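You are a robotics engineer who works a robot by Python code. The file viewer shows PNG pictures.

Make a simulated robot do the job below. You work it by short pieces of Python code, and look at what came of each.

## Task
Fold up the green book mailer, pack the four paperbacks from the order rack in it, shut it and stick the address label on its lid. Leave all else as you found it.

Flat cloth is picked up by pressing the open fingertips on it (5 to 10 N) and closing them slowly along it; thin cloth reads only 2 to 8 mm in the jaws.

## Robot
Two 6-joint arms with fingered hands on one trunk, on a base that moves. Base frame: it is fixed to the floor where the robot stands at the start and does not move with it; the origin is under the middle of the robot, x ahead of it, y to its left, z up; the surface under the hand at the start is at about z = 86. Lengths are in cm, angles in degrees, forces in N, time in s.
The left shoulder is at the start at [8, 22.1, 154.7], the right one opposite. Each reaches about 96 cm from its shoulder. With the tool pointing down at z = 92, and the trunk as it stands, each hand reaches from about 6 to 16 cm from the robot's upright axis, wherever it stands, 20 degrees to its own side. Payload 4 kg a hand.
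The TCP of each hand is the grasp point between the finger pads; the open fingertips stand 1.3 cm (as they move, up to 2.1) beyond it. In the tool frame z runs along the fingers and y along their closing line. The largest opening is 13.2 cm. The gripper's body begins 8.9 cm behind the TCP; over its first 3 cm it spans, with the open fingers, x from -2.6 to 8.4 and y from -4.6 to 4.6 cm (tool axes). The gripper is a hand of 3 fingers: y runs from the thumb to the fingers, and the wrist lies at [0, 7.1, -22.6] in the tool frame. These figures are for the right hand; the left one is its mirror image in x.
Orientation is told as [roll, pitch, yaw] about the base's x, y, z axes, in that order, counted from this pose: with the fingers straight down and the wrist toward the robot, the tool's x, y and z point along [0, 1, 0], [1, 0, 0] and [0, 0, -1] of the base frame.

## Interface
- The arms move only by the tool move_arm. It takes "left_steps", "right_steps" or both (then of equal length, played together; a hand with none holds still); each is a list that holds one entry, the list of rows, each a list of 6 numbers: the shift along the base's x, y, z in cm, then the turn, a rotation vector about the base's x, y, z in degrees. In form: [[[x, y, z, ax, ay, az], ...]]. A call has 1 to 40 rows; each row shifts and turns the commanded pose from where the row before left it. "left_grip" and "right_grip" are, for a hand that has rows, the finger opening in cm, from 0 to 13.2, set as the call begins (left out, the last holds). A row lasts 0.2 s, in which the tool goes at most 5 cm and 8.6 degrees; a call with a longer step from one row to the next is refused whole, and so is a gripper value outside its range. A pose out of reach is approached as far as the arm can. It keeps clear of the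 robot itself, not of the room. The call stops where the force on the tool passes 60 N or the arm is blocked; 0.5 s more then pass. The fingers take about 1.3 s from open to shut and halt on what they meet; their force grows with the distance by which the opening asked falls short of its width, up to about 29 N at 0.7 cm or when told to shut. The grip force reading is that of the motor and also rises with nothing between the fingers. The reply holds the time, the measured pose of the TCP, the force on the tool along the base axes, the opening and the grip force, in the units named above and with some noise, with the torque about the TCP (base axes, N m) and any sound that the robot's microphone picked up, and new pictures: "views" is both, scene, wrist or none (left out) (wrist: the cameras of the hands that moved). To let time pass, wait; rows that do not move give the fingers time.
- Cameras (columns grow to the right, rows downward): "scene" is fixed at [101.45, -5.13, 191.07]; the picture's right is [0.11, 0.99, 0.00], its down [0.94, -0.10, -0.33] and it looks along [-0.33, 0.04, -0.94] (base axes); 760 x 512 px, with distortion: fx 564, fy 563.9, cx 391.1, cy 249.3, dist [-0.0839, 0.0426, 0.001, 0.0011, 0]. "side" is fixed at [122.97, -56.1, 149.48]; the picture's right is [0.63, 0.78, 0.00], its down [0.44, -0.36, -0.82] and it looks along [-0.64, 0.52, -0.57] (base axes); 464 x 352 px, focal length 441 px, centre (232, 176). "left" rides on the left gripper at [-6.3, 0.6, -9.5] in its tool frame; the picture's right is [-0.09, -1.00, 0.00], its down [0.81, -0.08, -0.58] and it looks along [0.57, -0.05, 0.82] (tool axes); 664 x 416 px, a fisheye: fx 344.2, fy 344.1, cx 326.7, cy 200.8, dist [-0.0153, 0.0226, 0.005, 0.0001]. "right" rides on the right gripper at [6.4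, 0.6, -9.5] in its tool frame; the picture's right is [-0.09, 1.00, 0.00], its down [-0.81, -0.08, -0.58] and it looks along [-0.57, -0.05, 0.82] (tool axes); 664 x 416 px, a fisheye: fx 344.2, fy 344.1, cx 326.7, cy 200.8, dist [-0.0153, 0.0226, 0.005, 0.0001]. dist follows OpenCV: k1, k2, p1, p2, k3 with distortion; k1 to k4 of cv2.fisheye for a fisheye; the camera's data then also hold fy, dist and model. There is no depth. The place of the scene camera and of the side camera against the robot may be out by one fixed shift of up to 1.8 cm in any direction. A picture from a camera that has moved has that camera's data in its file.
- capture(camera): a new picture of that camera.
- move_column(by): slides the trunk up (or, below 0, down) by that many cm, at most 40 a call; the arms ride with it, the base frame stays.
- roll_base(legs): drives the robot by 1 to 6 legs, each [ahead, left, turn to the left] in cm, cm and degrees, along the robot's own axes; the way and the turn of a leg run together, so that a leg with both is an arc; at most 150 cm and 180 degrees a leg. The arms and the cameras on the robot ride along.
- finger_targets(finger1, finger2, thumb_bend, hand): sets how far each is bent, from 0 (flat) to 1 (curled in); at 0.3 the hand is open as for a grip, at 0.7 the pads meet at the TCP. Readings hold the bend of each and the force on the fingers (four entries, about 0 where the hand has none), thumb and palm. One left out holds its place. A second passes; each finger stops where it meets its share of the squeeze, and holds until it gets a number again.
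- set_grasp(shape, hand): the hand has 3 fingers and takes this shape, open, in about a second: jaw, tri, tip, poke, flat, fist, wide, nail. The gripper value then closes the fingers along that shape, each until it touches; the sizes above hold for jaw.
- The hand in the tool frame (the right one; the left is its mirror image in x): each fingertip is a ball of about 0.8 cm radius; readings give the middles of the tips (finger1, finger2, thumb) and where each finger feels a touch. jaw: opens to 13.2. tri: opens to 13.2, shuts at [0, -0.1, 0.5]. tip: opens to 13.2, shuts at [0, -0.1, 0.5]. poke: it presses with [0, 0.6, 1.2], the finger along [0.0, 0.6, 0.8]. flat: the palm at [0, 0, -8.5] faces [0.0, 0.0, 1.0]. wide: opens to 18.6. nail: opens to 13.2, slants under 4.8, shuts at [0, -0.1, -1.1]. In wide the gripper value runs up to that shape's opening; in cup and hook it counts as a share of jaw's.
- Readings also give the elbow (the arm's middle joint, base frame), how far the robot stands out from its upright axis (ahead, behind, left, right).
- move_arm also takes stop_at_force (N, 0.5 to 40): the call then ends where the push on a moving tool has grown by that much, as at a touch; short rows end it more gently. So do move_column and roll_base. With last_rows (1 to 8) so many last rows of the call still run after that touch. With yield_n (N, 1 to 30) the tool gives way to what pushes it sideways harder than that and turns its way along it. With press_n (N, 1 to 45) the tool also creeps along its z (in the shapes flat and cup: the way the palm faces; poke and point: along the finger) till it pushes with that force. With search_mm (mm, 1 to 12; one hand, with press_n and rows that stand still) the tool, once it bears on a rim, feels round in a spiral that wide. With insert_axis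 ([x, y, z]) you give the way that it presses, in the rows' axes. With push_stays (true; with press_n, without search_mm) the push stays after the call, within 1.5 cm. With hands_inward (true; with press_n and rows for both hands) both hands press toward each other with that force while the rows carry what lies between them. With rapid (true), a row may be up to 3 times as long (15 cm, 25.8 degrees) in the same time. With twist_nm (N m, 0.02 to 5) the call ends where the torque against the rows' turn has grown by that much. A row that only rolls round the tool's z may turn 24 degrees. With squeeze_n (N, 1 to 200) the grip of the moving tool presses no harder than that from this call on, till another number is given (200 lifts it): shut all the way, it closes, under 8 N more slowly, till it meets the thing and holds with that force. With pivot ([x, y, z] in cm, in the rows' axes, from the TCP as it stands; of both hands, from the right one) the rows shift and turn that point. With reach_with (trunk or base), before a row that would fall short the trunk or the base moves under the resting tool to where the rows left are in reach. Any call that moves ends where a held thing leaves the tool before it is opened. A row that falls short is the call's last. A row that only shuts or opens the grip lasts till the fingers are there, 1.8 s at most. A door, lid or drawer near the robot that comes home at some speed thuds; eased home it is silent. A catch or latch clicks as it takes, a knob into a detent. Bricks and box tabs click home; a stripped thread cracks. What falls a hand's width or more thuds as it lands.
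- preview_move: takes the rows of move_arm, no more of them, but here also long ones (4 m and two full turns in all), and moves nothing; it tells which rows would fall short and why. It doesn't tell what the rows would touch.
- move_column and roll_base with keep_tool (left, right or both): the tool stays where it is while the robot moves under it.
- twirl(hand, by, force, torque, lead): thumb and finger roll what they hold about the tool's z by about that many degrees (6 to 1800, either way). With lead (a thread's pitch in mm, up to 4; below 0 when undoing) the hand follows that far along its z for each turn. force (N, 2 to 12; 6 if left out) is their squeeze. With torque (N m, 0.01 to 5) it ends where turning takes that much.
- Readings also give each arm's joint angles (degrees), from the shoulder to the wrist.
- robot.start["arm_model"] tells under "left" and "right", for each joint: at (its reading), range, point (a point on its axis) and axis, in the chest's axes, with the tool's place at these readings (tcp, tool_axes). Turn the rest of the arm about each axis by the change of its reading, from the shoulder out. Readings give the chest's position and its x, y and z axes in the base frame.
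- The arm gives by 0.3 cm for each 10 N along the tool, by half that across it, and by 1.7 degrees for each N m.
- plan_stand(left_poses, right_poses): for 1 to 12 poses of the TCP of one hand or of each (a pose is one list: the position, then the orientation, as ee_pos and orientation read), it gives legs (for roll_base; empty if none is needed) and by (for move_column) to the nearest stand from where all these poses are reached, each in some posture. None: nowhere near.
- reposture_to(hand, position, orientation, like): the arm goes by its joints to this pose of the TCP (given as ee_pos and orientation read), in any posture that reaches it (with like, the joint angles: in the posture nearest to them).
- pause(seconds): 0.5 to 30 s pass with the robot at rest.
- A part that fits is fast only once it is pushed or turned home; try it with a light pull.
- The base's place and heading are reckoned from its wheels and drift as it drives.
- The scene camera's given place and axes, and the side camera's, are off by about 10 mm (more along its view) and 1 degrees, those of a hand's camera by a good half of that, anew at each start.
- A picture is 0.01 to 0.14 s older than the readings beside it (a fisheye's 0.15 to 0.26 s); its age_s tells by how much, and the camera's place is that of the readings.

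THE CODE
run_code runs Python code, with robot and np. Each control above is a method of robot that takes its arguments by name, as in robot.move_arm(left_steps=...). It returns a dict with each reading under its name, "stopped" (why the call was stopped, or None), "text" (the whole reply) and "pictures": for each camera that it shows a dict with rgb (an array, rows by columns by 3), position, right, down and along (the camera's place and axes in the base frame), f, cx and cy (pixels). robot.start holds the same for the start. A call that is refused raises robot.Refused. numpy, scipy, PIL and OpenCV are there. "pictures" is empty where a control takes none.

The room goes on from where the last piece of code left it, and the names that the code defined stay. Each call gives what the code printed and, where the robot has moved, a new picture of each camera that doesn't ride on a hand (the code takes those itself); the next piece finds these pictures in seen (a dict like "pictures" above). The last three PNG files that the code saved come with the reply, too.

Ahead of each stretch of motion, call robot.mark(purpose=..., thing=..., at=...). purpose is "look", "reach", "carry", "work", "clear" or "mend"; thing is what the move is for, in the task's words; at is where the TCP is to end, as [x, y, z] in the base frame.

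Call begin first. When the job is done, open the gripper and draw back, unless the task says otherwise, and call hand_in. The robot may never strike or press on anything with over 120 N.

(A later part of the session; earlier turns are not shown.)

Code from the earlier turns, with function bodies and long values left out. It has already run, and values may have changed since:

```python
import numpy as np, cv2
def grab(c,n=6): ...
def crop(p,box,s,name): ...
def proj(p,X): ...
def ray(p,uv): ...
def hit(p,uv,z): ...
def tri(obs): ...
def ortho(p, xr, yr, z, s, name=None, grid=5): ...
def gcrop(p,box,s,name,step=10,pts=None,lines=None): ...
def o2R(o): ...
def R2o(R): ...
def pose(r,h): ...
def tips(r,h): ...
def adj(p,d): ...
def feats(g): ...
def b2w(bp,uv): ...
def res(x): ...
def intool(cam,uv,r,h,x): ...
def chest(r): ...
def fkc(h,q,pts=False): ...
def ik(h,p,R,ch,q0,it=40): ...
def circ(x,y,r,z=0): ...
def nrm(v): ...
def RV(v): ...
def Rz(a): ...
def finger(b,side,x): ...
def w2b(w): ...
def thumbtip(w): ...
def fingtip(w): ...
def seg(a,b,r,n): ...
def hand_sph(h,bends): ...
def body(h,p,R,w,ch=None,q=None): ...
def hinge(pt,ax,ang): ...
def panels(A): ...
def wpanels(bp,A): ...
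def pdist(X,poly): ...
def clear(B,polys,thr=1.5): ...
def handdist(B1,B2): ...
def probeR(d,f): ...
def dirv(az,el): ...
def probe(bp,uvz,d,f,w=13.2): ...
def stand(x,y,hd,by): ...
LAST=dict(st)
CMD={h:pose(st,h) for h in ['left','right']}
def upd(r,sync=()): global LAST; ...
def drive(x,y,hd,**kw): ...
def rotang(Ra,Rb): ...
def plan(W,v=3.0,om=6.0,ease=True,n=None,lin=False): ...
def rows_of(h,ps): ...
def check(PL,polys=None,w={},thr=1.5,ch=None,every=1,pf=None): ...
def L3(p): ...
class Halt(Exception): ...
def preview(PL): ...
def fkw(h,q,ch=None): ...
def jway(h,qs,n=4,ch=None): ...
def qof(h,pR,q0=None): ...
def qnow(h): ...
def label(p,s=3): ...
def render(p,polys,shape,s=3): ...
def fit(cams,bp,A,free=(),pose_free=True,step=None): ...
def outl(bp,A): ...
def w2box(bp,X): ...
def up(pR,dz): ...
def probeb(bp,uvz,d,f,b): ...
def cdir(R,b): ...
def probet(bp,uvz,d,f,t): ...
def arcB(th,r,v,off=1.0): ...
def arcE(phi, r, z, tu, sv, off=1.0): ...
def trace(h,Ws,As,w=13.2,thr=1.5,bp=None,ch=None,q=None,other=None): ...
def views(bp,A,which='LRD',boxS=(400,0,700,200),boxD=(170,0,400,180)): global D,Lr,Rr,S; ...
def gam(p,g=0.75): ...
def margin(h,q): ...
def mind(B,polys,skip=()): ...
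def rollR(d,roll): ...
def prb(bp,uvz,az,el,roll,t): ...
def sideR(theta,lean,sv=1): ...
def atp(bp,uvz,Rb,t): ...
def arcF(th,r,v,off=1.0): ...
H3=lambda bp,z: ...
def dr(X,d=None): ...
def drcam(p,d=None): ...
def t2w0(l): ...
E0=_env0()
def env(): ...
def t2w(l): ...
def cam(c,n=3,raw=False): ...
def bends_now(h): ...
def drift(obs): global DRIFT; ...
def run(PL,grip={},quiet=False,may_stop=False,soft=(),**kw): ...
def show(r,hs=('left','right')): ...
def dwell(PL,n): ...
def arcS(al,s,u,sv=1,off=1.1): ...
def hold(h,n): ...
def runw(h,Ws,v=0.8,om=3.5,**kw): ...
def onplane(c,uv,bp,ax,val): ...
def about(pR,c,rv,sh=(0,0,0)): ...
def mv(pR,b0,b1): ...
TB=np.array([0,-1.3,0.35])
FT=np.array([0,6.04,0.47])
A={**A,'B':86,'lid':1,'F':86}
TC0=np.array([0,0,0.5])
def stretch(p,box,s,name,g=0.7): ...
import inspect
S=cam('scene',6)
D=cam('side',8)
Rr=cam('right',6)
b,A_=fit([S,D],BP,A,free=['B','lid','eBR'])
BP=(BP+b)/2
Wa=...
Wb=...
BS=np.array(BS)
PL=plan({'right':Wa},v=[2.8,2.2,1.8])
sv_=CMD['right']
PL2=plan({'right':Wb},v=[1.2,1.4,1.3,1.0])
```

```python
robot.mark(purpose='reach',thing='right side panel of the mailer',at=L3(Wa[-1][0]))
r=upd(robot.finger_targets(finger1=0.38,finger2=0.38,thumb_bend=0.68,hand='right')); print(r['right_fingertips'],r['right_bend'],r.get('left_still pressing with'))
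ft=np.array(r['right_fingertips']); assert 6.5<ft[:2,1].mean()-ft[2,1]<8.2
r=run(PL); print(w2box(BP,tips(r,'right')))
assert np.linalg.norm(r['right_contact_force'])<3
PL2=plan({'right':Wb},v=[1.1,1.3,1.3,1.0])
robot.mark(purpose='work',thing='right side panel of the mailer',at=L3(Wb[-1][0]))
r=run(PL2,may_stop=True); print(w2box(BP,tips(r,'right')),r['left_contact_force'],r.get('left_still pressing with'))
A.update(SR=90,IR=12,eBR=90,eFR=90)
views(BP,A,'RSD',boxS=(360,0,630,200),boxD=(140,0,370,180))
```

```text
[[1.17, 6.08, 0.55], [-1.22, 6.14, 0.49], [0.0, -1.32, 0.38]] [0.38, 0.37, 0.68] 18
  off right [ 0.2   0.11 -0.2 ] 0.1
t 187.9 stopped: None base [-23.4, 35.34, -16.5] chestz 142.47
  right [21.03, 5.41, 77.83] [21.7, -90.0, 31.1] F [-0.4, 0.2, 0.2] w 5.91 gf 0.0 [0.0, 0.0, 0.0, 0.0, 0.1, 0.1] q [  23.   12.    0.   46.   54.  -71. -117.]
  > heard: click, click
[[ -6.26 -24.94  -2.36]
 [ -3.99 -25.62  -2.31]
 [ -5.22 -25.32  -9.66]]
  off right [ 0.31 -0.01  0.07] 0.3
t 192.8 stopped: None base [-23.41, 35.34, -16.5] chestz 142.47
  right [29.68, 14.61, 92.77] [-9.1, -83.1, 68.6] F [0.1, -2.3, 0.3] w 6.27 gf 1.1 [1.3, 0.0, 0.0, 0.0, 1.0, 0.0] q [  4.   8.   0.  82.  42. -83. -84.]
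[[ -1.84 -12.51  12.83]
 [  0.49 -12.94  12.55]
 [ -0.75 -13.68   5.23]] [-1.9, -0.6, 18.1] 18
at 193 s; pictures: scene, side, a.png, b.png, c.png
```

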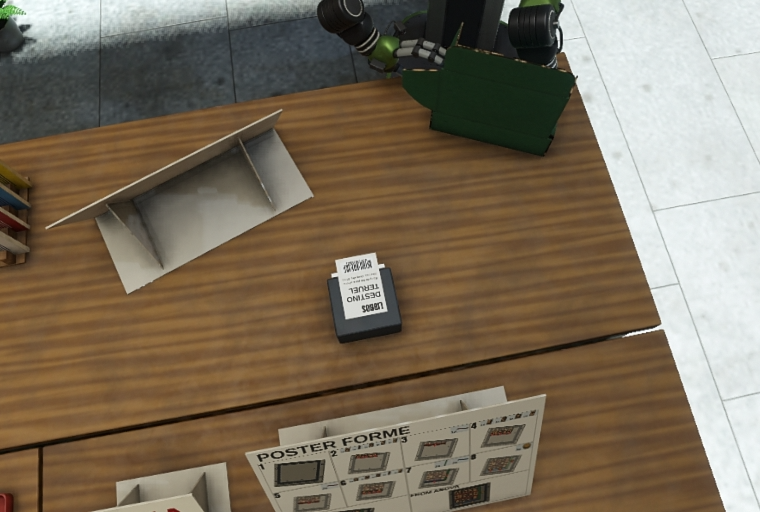

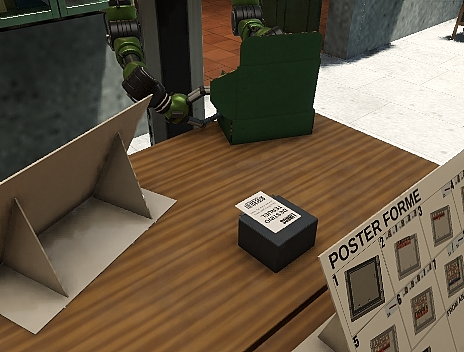

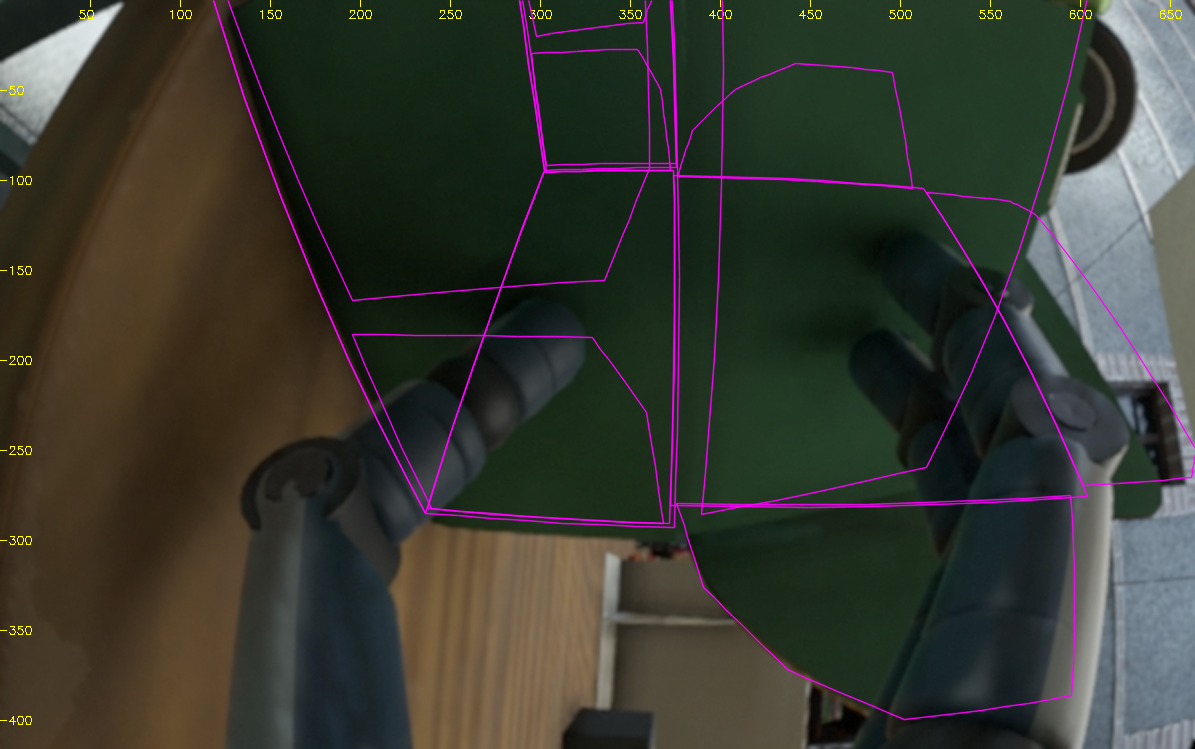

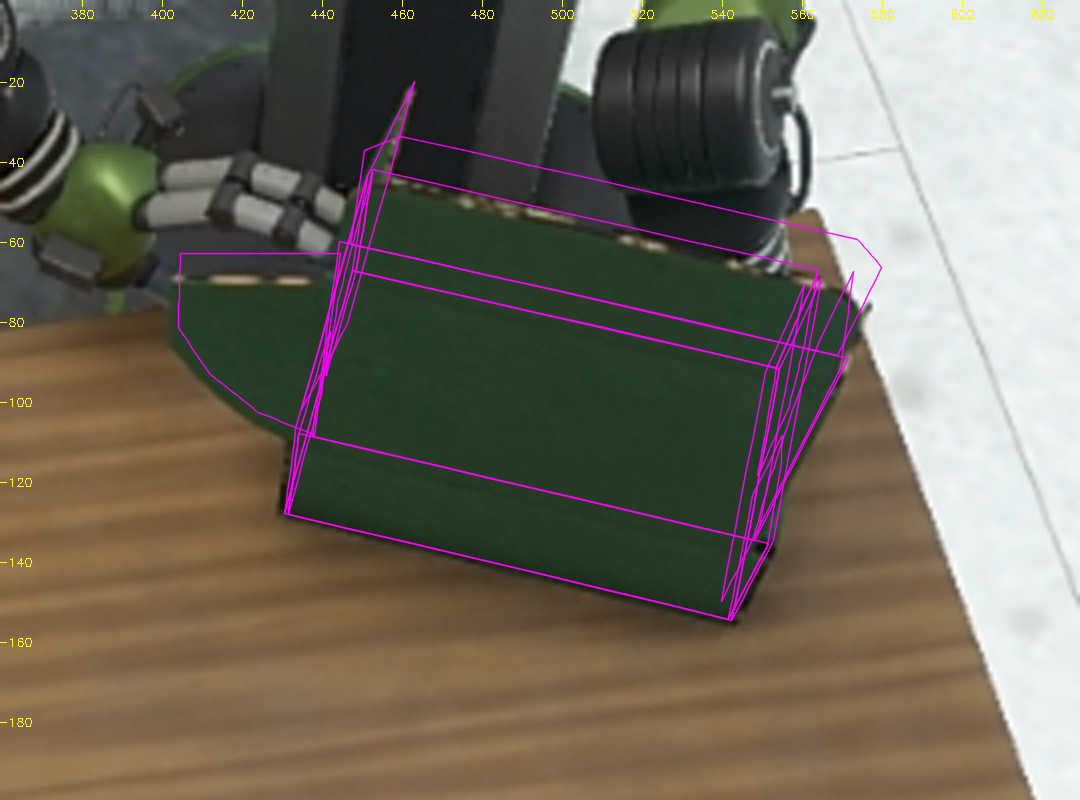

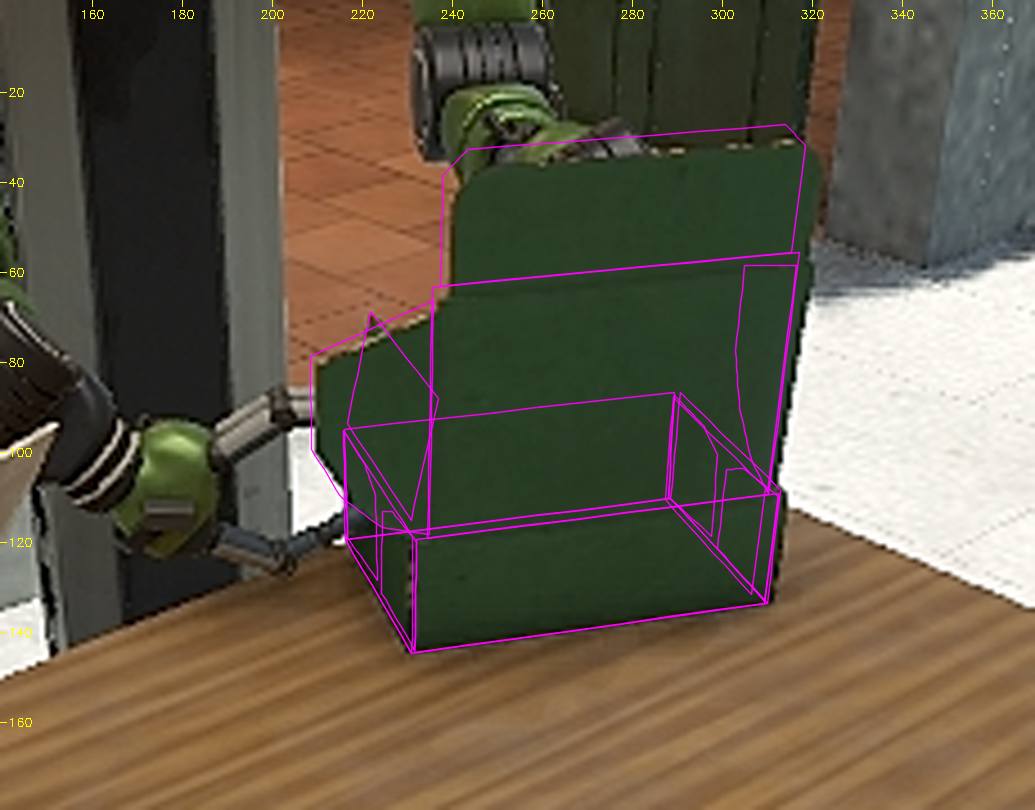

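```python
Lr=cam('left',8); S=cam('scene',4); D=cam('side',4)
b,A_=fit([S,D],BP,A,free=['B','lid'])
gcrop(gam(Lr,0.45),(0,0,664,416),2,'a.png',50); gcrop(gam(Lr,0.45),(0,0,664,416),1.6,'b.png',50,lines=outl(b,A_))
gcrop(gam(D,0.5),(195,60,275,155),10,'c.png',10)
```

```text
fit [ 35.83  27.19 -22.76  86.27] {'B': 85, 'lid': 0, 'dL': 88, 'eBL': 90, 'F': 86, 'eFL': 90, 'SL': 90, 'IL': 180, 'eFR': 90, 'eBR': 90, 'SR': 90, 'IR': 12}
at 193 s; pictures: a.png, b.png, c.png
```

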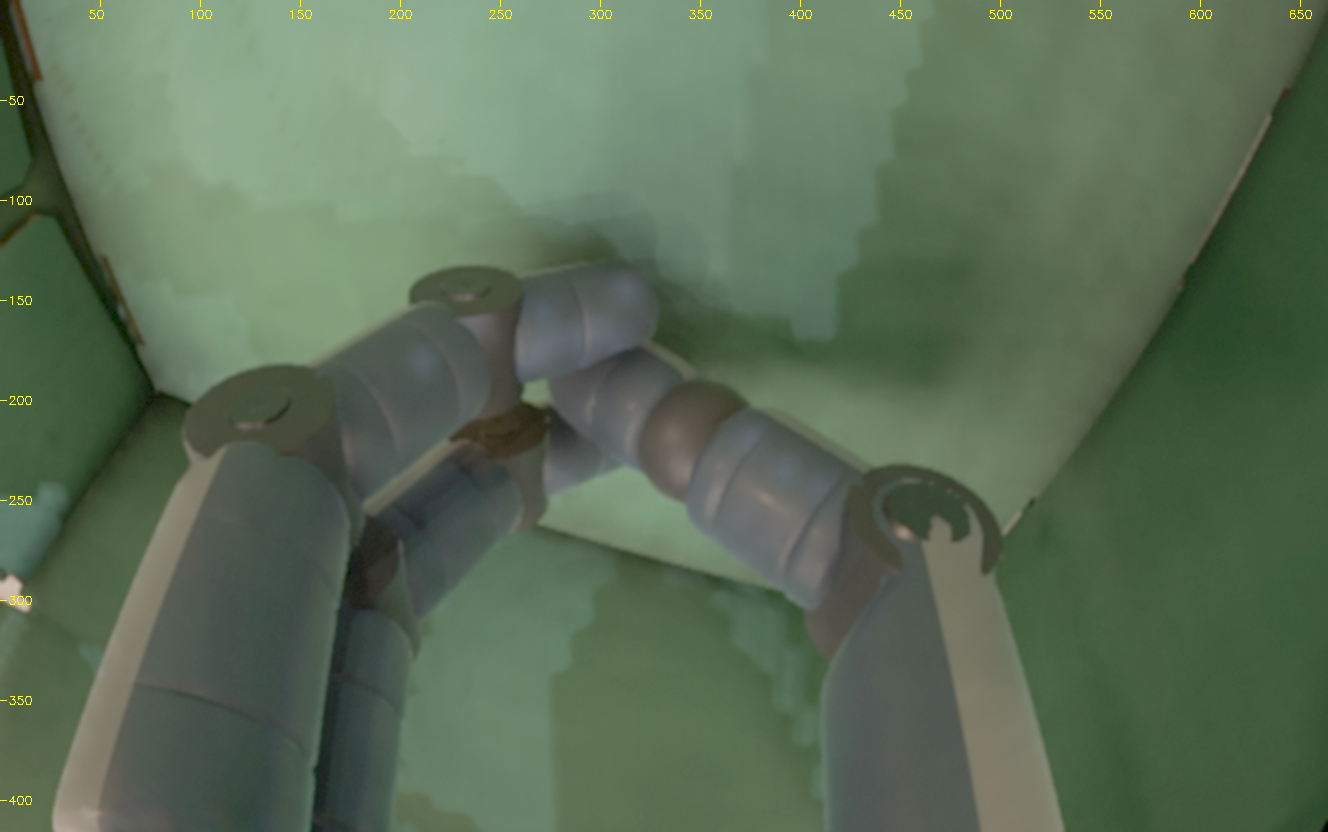

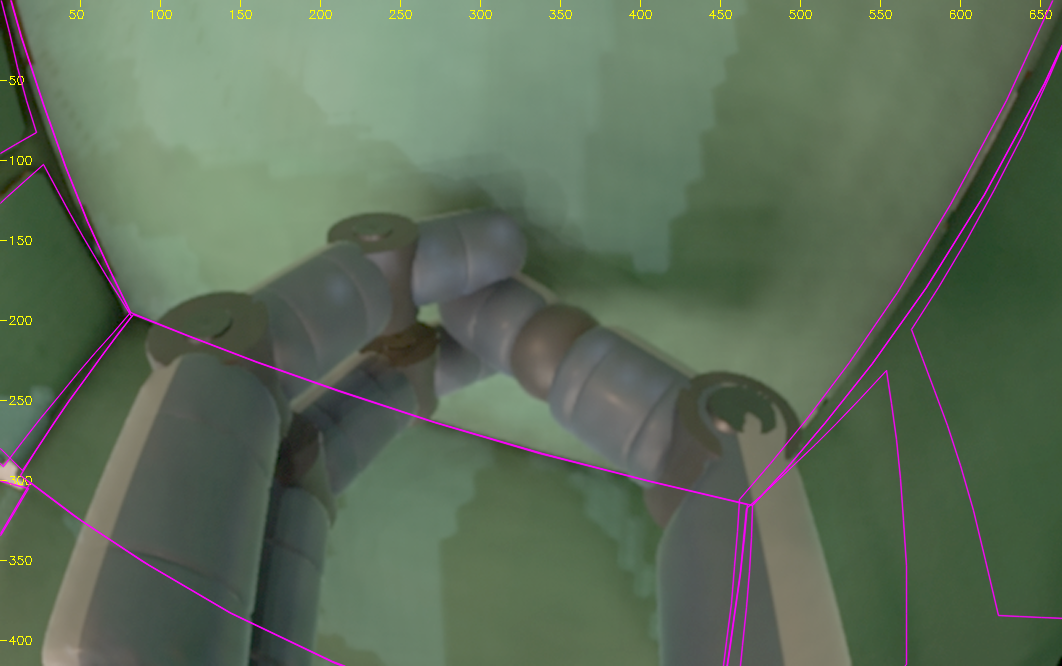

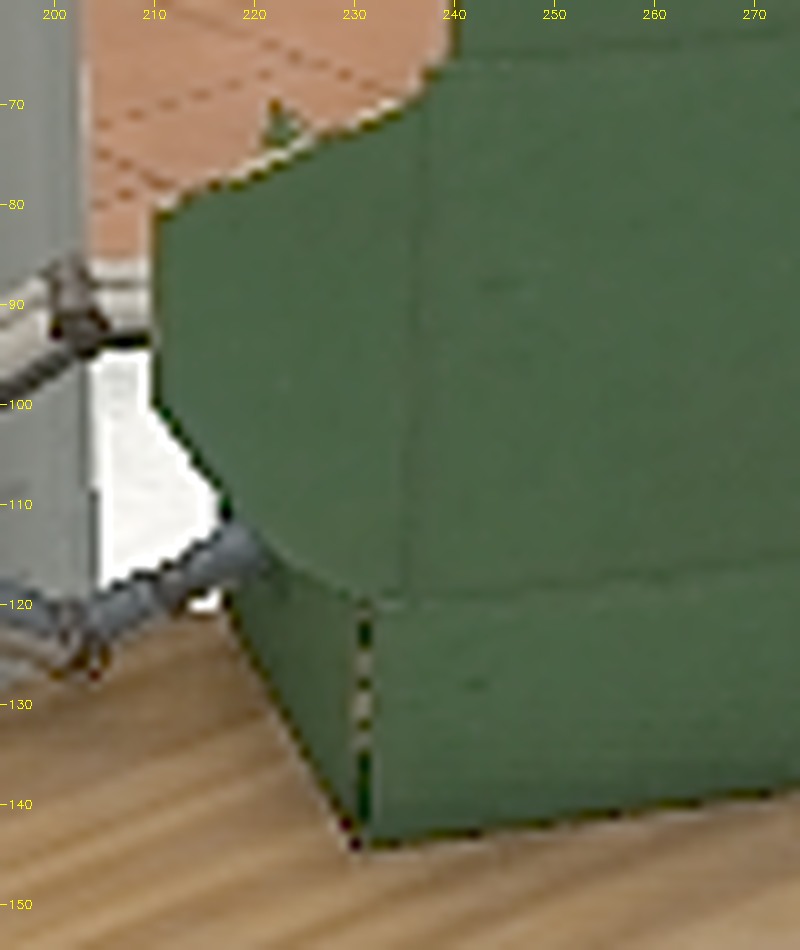

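```python
BP=(BP+b)/2; A.update(B=85,lid=0)
Wc=[atp(BP,(-1,-v,z),sideR(t,l,-1),TB) for t,v,z,l in [(25,13.65,5.3,8),(44,13.6,5.3,8),(60,13.6,4.6,11),(74,13.5,3.3,14)]]
PL=plan({'right':Wc},v=0.9,om=4); print(preview(PL)); check(PL,w={'right':BS,'left':0.0})
robot.mark(purpose='work',thing='right side panel of the mailer',at=L3(Wc[-1][0]))
r=runw('right',Wc[:3],v=0.9,om=4); print(r['right_fingertips'],w2box(BP,tips(r,'right')),r['left_contact_force'],r.get('left_still pressing with'))
Lr=cam('left',3); Rr=cam('right',3)
gcrop(gam(Lr,0.45),(0,0,664,416),1.6,'a.png',50); gcrop(gam(Rr,0.5),(0,0,664,416),1.8,'b.png',50)
```

```text
every row is in reach
right fingertips at the last pose, as now bent (base frame): [[31.6, 22.3, 91.0], [33.7, 21.2, 91.7], [29.9, 15.3, 89.5]]
18  hands wrist-wrist:2.6
rows 19 min joint margin 8 end q {'right': array([ -25.,   17.,    0.,   89.,  -28., -107.,  -60.])}
  off right [-0.08 -0.48  1.1 ] 24.7
t 195.4 stopped: stopped in row 11 (right hand): the held thing left the tool; the commanded pose is now the measured one base [-23.4, 35.35, -16.5] chestz 142.47
  right [29.85, 15.47, 92.92] [-7.8, -54.5, 67.2] F [-1.4, -0.1, 1.7] w 5.79 gf 1.4 [2.0, 0.0, 0.0, 0.1, 0.1, 0.1] q [ -6.  10.   0.  95.  13. -96. -70.]
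  > stopped in row 11 (right hand): the held thing left the tool; the commanded pose is now the measured one
t 197.5 stopped: None base [-23.41, 35.34, -16.5] chestz 142.47
  right [29.92, 15.85, 91.86] [-11.1, -30.3, 67.5] F [-0.7, -1.3, 3.5] w 5.71 gf 0.9 [2.3, 0.0, 0.0, 0.0, 0.4, 0.0] q [ -18.   14.    0.   96.  -13. -105.  -63.]
[[1.19, 5.87, 0.61], [-1.2, 6.13, 0.48], [-0.01, -1.15, 0.36]] [[ -2.09  -7.26   7.84]
 [  0.23  -7.33   8.48]
 [ -0.95 -13.56   4.71]] [-2.3, -1.3, 17.7] 18
at 198 s; pictures: scene, side, a.png, b.png
```

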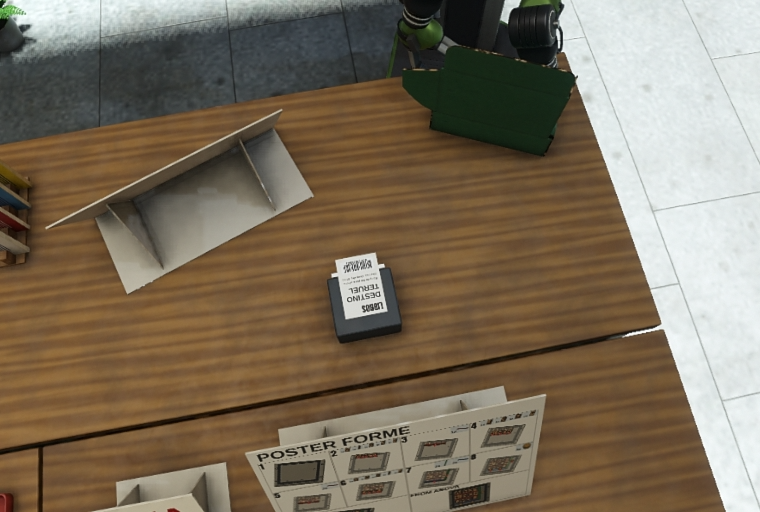

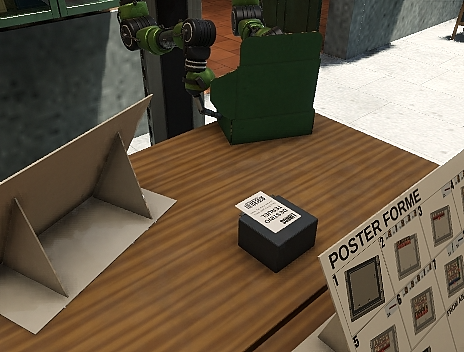

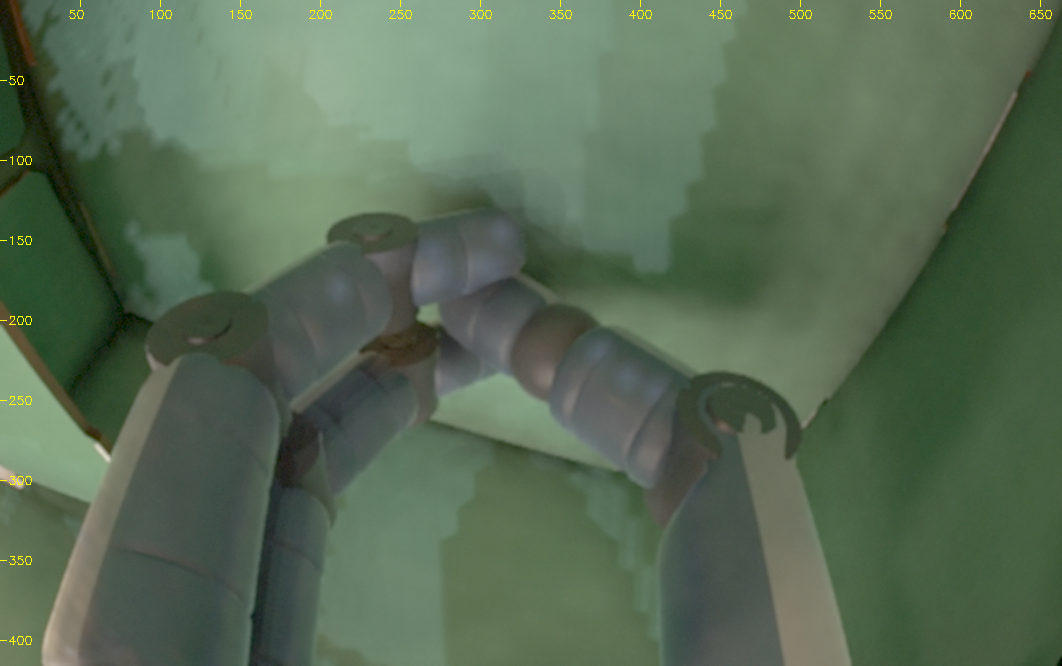

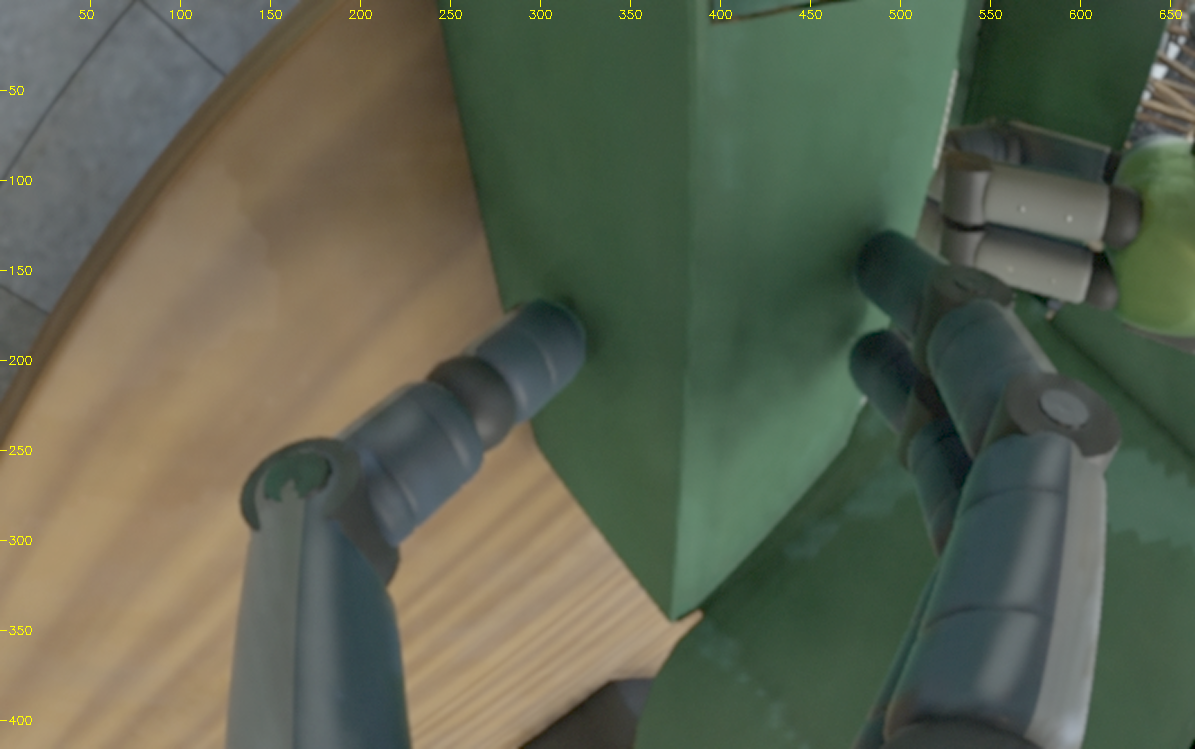

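```python
r=runw('right',Wc[3:],v=0.9,om=4); print(r['right_fingertips'],w2box(BP,tips(r,'right')))
Vax=Rz(BP[2])@[0,1,0]; Uax=Rz(BP[2])@[1,0,0]
p,R=CMD['right']
r=run({'right':[(p-Vax*d,R) for d in (0.0,0.1,0.35,0.65,0.9,1.05,1.1,1.1,1.1)]},grip={'right':0},squeeze_n=200,may_stop=True)
print(r['right_fingertips'],r['right_bend'],w2box(BP,tips(r,'right')),r['left_contact_force'],r.get('left_still pressing with'))
Lr=cam('left',3); Rr=cam('right',3)
gcrop(gam(Lr,0.45),(0,0,250,330),4,'a.png',20); gcrop(gam(Rr,0.5),(0,0,664,416),1.8,'b.png',50)
```

```text
t 199.4 stopped: None base [-23.41, 35.34, -16.5] chestz 142.47
  right [30.16, 16.16, 90.41] [-13.8, -16.2, 67.6] F [-1.4, -2.1, 2.8] w 5.85 gf 2.7 [2.3, 0.0, 0.0, 0.0, 2.7, 0.0] q [ -25.   16.    0.   90.  -28. -107.  -60.]
[[1.17, 6.03, 0.57], [-1.2, 6.13, 0.48], [0.04, -1.2, 0.63]] [[ -1.94  -6.34   5.02]
 [  0.34  -6.42   5.68]
 [ -0.82 -13.34   3.21]]
  off right [ 0.02 -0.   -0.33] 0.6
t 201.7 stopped: None base [-23.41, 35.35, -16.5] chestz 142.43
  right [29.62, 15.22, 89.92] [-13.7, -15.6, 67.7] F [-1.3, -2.4, -0.7] w 1.49 gf 29.3 [6.5, 8.3, 0.0, 0.0, 17.0, 0.0] q [ -24.   15.    0.   90.  -28. -107.  -61.]
  > heard: click, click
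[[1.27, 2.9, 0.41], [-1.15, 2.88, 0.43], [0.06, 0.87, -0.08]] [0.58, 0.57, 0.7] [[ -2.22 -10.46   3.76]
 [  0.14 -10.62   4.28]
 [ -1.15 -12.62   3.95]] [-1.8, 1.4, 18.6] 18
at 202 s; pictures: scene, side, a.png, b.png
```

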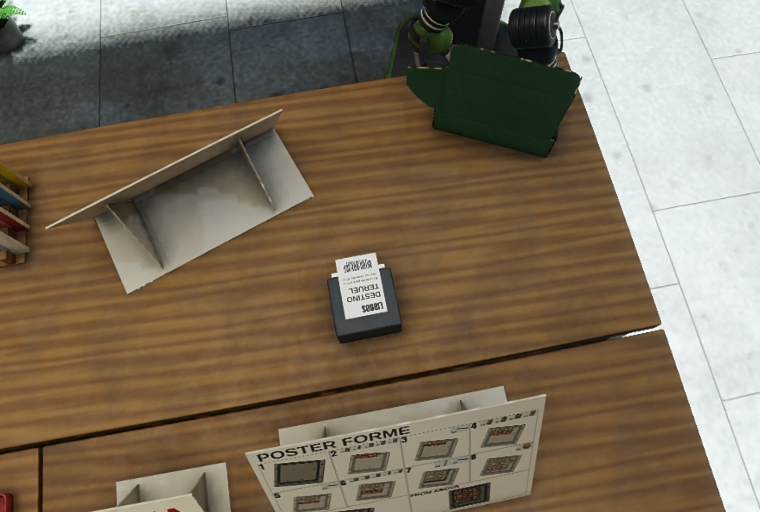

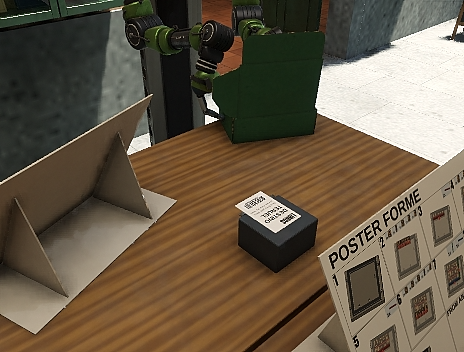

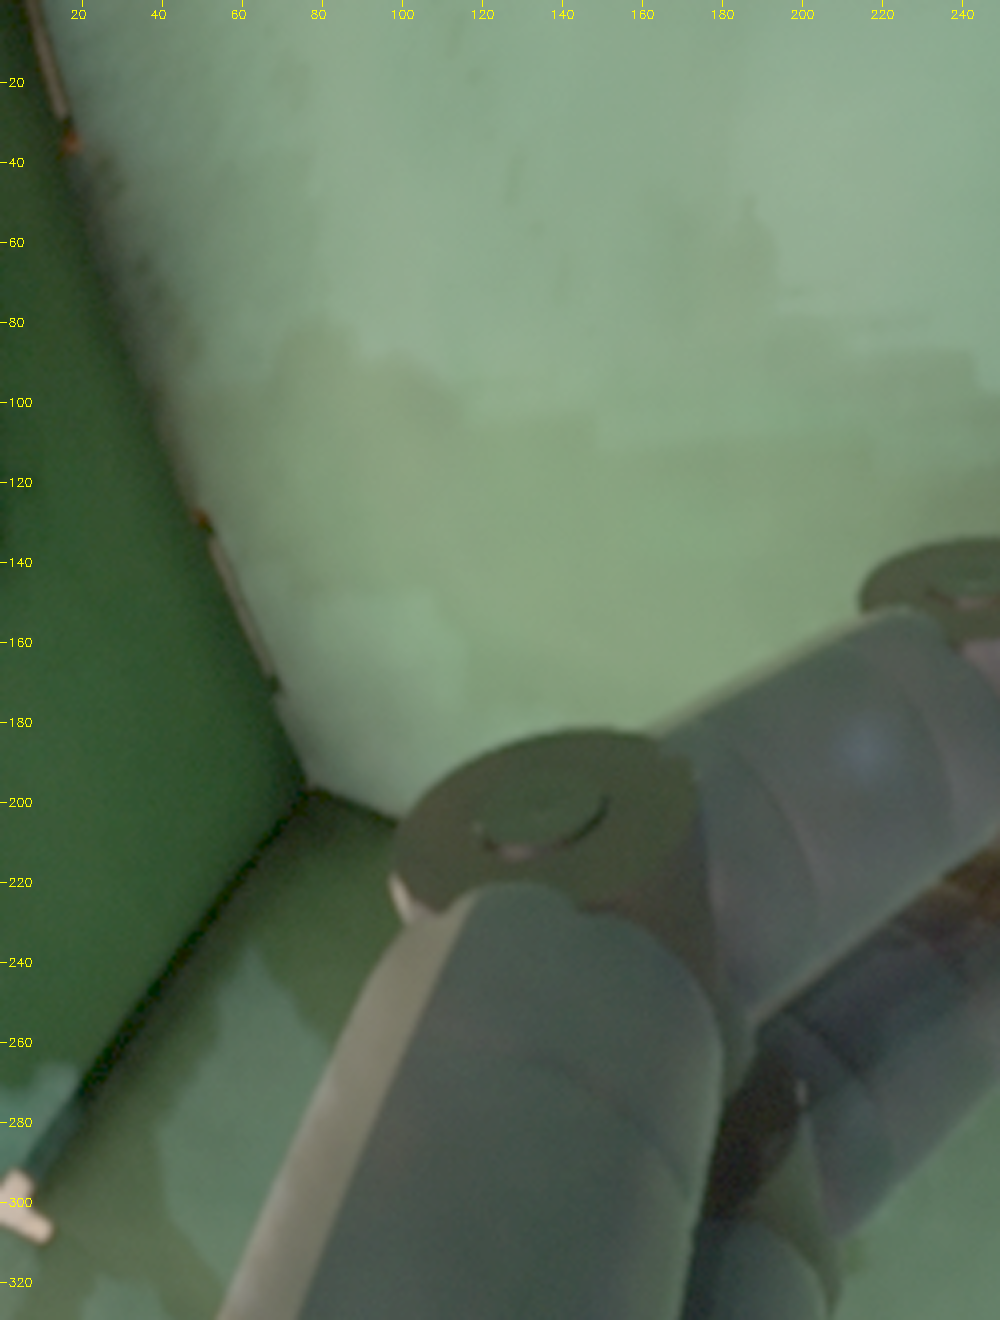

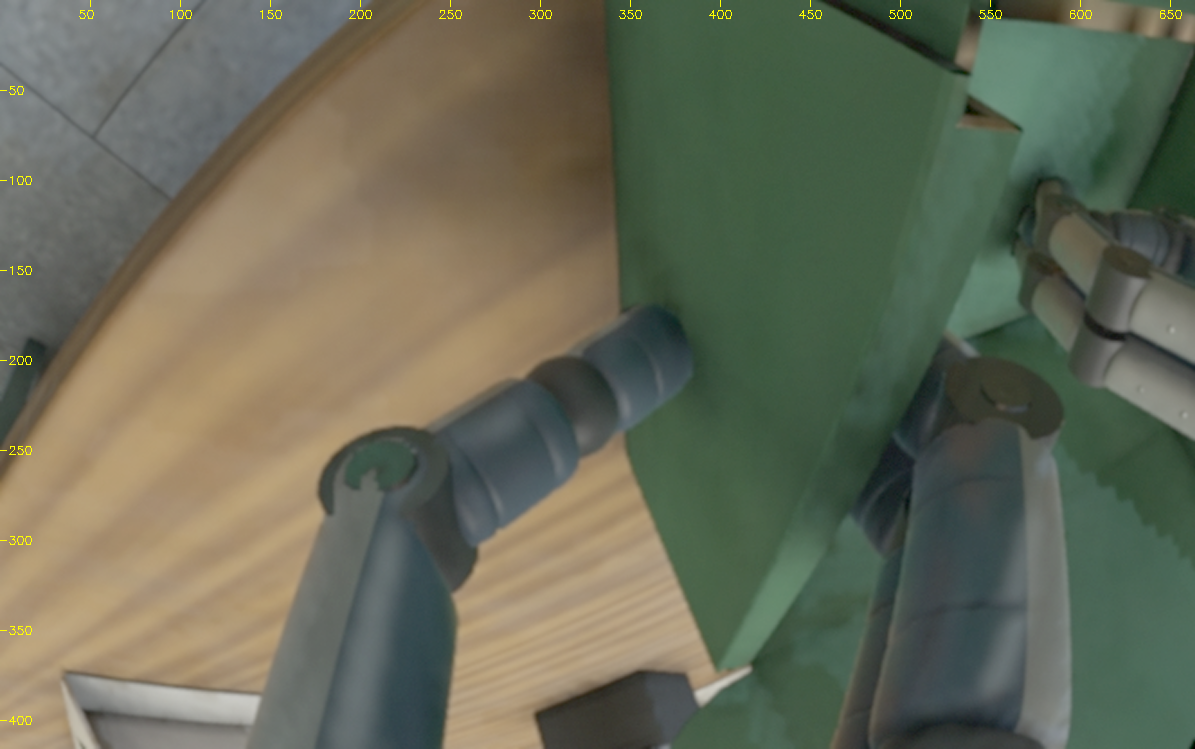

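```python
A.update(SR=90,IR=180,eBR=90,eFR=90,F=88)
S=cam('scene',4); D=cam('side',4); BP,A_=fit([S,D],BP+[0.3,0.6,0,0],A,free=['B','lid'])
A.update(B=A_['B'],lid=A_['lid'])
print(w2box(BP,tips(LAST,'right')),w2box(BP,tips(LAST,'left')))
gcrop(gam(S),(360,0,630,200),4,'a.png',20,lines=outl(BP,A))
print(E0.keys())
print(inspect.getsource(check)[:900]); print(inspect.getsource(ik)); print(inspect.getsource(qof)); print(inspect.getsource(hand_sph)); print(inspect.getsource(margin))
print(robot.start['arm_model']['right'])
```

```text
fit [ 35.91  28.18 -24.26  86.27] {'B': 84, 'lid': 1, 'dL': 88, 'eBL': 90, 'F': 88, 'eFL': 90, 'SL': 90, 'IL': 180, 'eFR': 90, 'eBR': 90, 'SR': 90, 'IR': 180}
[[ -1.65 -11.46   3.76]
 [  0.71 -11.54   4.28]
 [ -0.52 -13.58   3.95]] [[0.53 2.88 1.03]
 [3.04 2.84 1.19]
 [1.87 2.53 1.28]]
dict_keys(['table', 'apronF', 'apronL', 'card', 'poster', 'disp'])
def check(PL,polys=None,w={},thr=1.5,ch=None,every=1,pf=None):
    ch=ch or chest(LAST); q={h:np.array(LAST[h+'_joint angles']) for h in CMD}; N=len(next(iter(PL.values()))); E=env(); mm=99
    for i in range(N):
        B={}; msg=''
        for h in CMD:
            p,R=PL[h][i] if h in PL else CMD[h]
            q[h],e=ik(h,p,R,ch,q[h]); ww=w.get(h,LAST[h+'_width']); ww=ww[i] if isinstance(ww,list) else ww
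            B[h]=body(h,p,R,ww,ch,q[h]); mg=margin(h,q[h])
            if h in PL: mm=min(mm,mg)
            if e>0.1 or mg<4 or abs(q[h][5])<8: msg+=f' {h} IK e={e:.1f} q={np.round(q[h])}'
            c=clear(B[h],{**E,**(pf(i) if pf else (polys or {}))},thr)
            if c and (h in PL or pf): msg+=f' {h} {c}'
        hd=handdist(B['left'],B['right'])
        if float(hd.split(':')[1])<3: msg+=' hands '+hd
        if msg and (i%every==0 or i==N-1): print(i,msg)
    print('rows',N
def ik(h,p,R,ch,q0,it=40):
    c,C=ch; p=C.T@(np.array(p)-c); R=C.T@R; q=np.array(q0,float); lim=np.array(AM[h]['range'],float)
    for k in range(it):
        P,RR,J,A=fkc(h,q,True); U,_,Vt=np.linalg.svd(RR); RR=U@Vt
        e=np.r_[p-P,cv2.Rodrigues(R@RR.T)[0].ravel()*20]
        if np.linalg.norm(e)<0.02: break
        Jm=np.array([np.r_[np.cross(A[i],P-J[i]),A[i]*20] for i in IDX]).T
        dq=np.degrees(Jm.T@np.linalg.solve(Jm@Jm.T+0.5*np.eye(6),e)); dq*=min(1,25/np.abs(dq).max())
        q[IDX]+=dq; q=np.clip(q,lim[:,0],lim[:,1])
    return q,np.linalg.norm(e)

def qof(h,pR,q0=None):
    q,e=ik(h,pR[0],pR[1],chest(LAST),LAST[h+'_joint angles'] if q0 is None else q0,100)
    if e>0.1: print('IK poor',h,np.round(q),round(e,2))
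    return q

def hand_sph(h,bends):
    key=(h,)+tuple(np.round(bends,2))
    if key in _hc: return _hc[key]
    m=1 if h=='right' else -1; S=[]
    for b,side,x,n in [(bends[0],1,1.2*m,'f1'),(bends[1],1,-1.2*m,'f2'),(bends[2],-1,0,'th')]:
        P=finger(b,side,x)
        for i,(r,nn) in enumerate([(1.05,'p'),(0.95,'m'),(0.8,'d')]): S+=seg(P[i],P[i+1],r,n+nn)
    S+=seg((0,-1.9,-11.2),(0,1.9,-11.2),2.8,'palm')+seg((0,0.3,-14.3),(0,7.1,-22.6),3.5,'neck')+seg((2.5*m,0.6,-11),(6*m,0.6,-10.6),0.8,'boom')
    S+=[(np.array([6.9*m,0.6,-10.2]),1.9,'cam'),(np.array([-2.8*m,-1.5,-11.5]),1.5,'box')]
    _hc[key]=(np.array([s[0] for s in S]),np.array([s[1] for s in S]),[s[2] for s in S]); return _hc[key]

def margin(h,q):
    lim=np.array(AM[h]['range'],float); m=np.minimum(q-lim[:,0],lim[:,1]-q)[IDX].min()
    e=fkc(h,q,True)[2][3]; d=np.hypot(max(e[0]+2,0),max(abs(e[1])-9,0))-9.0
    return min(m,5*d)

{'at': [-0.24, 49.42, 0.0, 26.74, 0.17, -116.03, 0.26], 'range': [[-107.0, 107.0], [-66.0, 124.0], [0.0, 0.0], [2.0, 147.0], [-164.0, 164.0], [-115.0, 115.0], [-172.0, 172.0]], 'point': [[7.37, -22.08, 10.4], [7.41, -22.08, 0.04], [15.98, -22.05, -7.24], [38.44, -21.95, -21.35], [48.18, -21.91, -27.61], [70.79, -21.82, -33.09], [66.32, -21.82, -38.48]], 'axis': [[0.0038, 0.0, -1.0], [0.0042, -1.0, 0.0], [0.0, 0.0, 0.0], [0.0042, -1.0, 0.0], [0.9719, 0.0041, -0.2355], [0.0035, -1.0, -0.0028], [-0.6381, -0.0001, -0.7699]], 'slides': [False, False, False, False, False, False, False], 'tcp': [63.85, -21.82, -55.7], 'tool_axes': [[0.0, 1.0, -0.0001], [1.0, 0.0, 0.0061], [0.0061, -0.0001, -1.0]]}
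at 202 s; pictures: a.png
```

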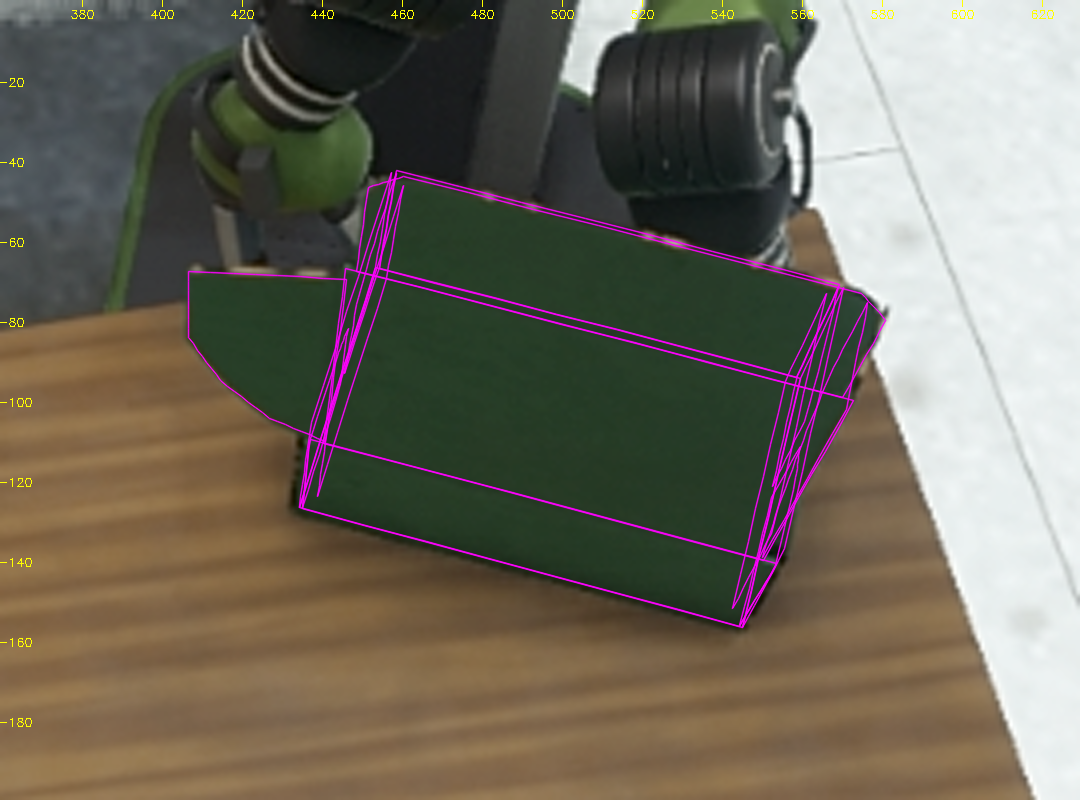

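```python
S=cam('scene',10)
gcrop(gam(S,0.7),(0,135,70,280),8,'a.png',10)
for k,v in robot.start['pictures'].items(): print(k,v['rgb'].shape)
D=cam('side',4); gcrop(gam(D,0.7),(0,0,464,352),2,'b.png',50)
```

```text
scene (512, 760, 3)
right (416, 664, 3)
left (416, 664, 3)
side (352, 464, 3)
at 202 s; pictures: a.png, b.png
```

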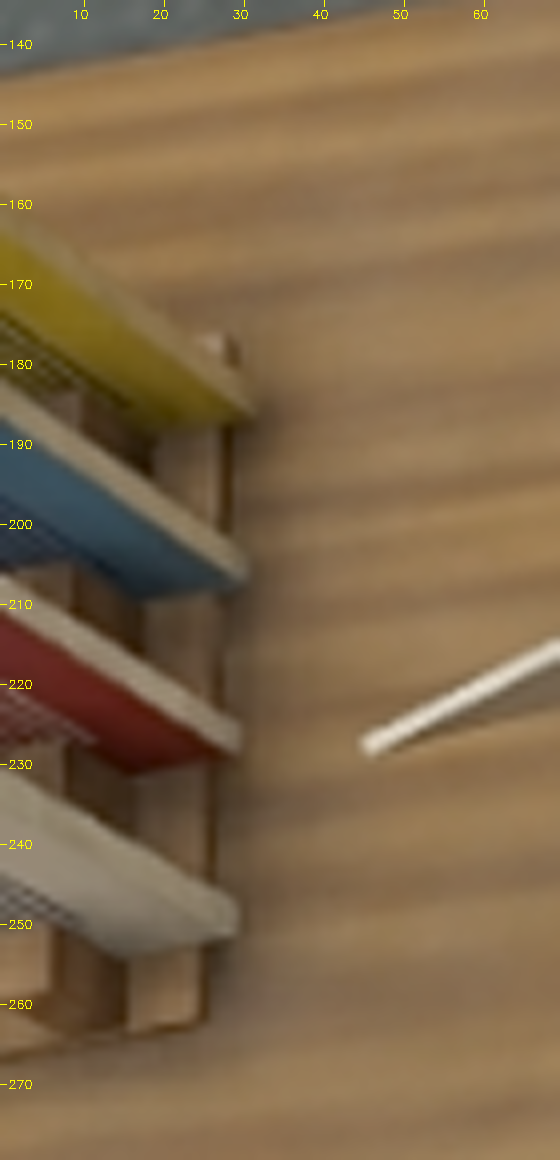

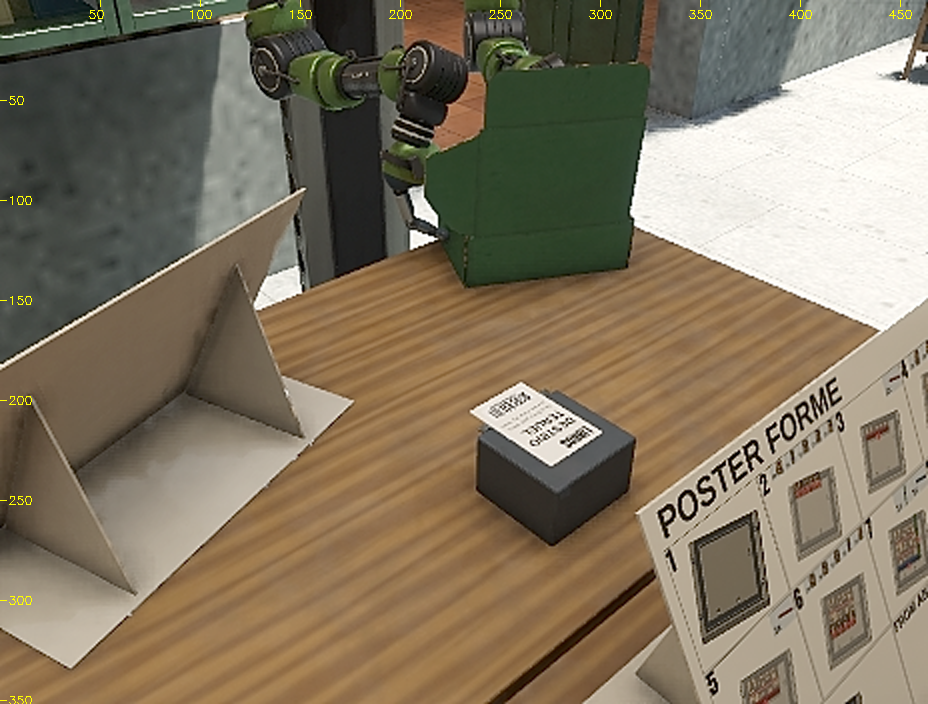

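```python
for z in (0,30,60): print(hit(S,[(22,15),(20,50),(0,60),(0,140)],z) )
BPN=np.array([40,19.5,10,86.27])
CMD['left']=pose(LAST,'left'); pin=CMD['right']
def brel(xyz,Rb,base=None):
    x,y,hd=LAST['robot x, y, heading'] if base is None else base
    return np.array([x,y,0])+Rz(hd)@np.array(xyz,float),Rz(hd)@Rb
Wl=[up(CMD['left'],4),atp(BP,(-1.5,4,11.5),sideR(75,13),TC0),atp(BP,(-11,9,17),sideR(76,18),TC0),brel((38,24,114),sideR(80,25))]
PL=plan({'left':Wl},v=[1.8,2.6,3,3],om=5)
check(PL,wpanels(BP,A),w={'left':0.0,'right':np.array(bends_now('right'))},thr=1.0)
Ws=[mv(pin,BP,BP+(BPN-BP)*t) for t in (0.25,0.5,0.75,1)]
q=LAST['right_joint angles']
for w in Ws: q=qof('right',w,q); print(np.round(q),round(margin('right',q)),clear(body('right',*w,np.array(bends_now('right')),chest(LAST),q),env(),4))
print(clear((wpanels(BPN,A)['dR'],np.zeros(6),['dR']*6),env(),20))
```

```text
[[ -93.8  -142.79   -0.  ]
 [ -74.58 -141.61    0.  ]
 [ -70.55 -149.8     0.  ]
 [ -30.63 -145.16    0.  ]]
[[ -63.35 -121.23   30.  ]
 [ -47.12 -120.23   30.  ]
 [ -43.72 -127.15   30.  ]
 [ -10.02 -123.23   30.  ]]
[[ -32.9   -99.66   60.  ]
 [ -19.67  -98.85   60.  ]
 [ -16.89 -104.49   60.  ]
 [  10.59 -101.3    60.  ]]
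0  left ['table:thd:0.5', 'base:thd:0.2']
8  left IK e=0.0 q=[  -7.    9.    0.  119.  -28. -112.  -98.]
9  left IK e=0.0 q=[  -5.    6.    0.  125.  -28. -113. -100.]
10  left IK e=0.0 q=[  -4.    4.    0.  130.  -28. -114. -102.]
11  left IK e=0.8 q=[  -3.    2.    0.  136.  -30. -115. -103.]
12  left IK e=2.1 q=[  -3.    1.    0.  141.  -32. -115. -104.]
13  left IK e=3.6 q=[  -3.    0.    0.  146.  -35. -115. -106.]
14  left IK e=4.6 q=[  -3.    0.    0.  147.  -38. -115. -108.]
15  left IK e=6.1 q=[  -4.    0.    0.  147.  -41. -115. -110.]
16  left IK e=7.0 q=[  -4.    0.    0.  147.  -42. -115. -111.]
rows 17 min joint margin 0 end q {'left': array([  -4.,    0.,    0.,  147.,  -42., -115., -111.])}
[ -19.   19.    0.   85.  -27. -100.  -72.] 15 ['table:f1d:2.9']
[-15.  24.   0.  78. -25. -92. -82.] 23 ['table:f1d:2.9']
[-12.  29.   0.  70. -23. -85. -91.] 30 ['table:f1d:2.9']
[ -10.   36.    0.   59.  -20.  -76. -100.] 39 ['table:f1d:2.9']
['table:dR:8.4', 'disp:dR:16.5']
at 202 s; pictures: none, as the robot has not moved
```

```python
Wl=[up(CMD['left'],4),atp(BP,(-1.0,4,11.5),sideR(75,15),TC0),atp(BP,(-7,9,16),sideR(78,27),TC0),brel((50,24,108),sideR(85,42))]
PL=plan({'left':Wl},v=[1.8,2.6,3,3],om=5)
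BR=np.array(bends_now('right'))
check(PL,wpanels(BP,A),w={'left':0.0,'right':BR},thr=1.5)
Bl=body('left',*Wl[-1],0.0,chest(LAST),qof('left',Wl[-1])); print([clear(Bl,wpanels(BP+(BPN-BP)*t,A),4) for t in (0,0.3,0.6,1)])
print(w2box(BP,Wl[-1][0]))
```

```text
0  left ['table:thd:0.5', 'base:thd:0.2', 'F:cam:1.0']
rows 14 min joint margin 8 end q {'left': array([ -7.,  -6.,   0., 139., -41., -96., -84.])}
[[], [], [], []]
[[-10.73  12.7   21.73]]
at 202 s; pictures: none, as the robot has not moved
```

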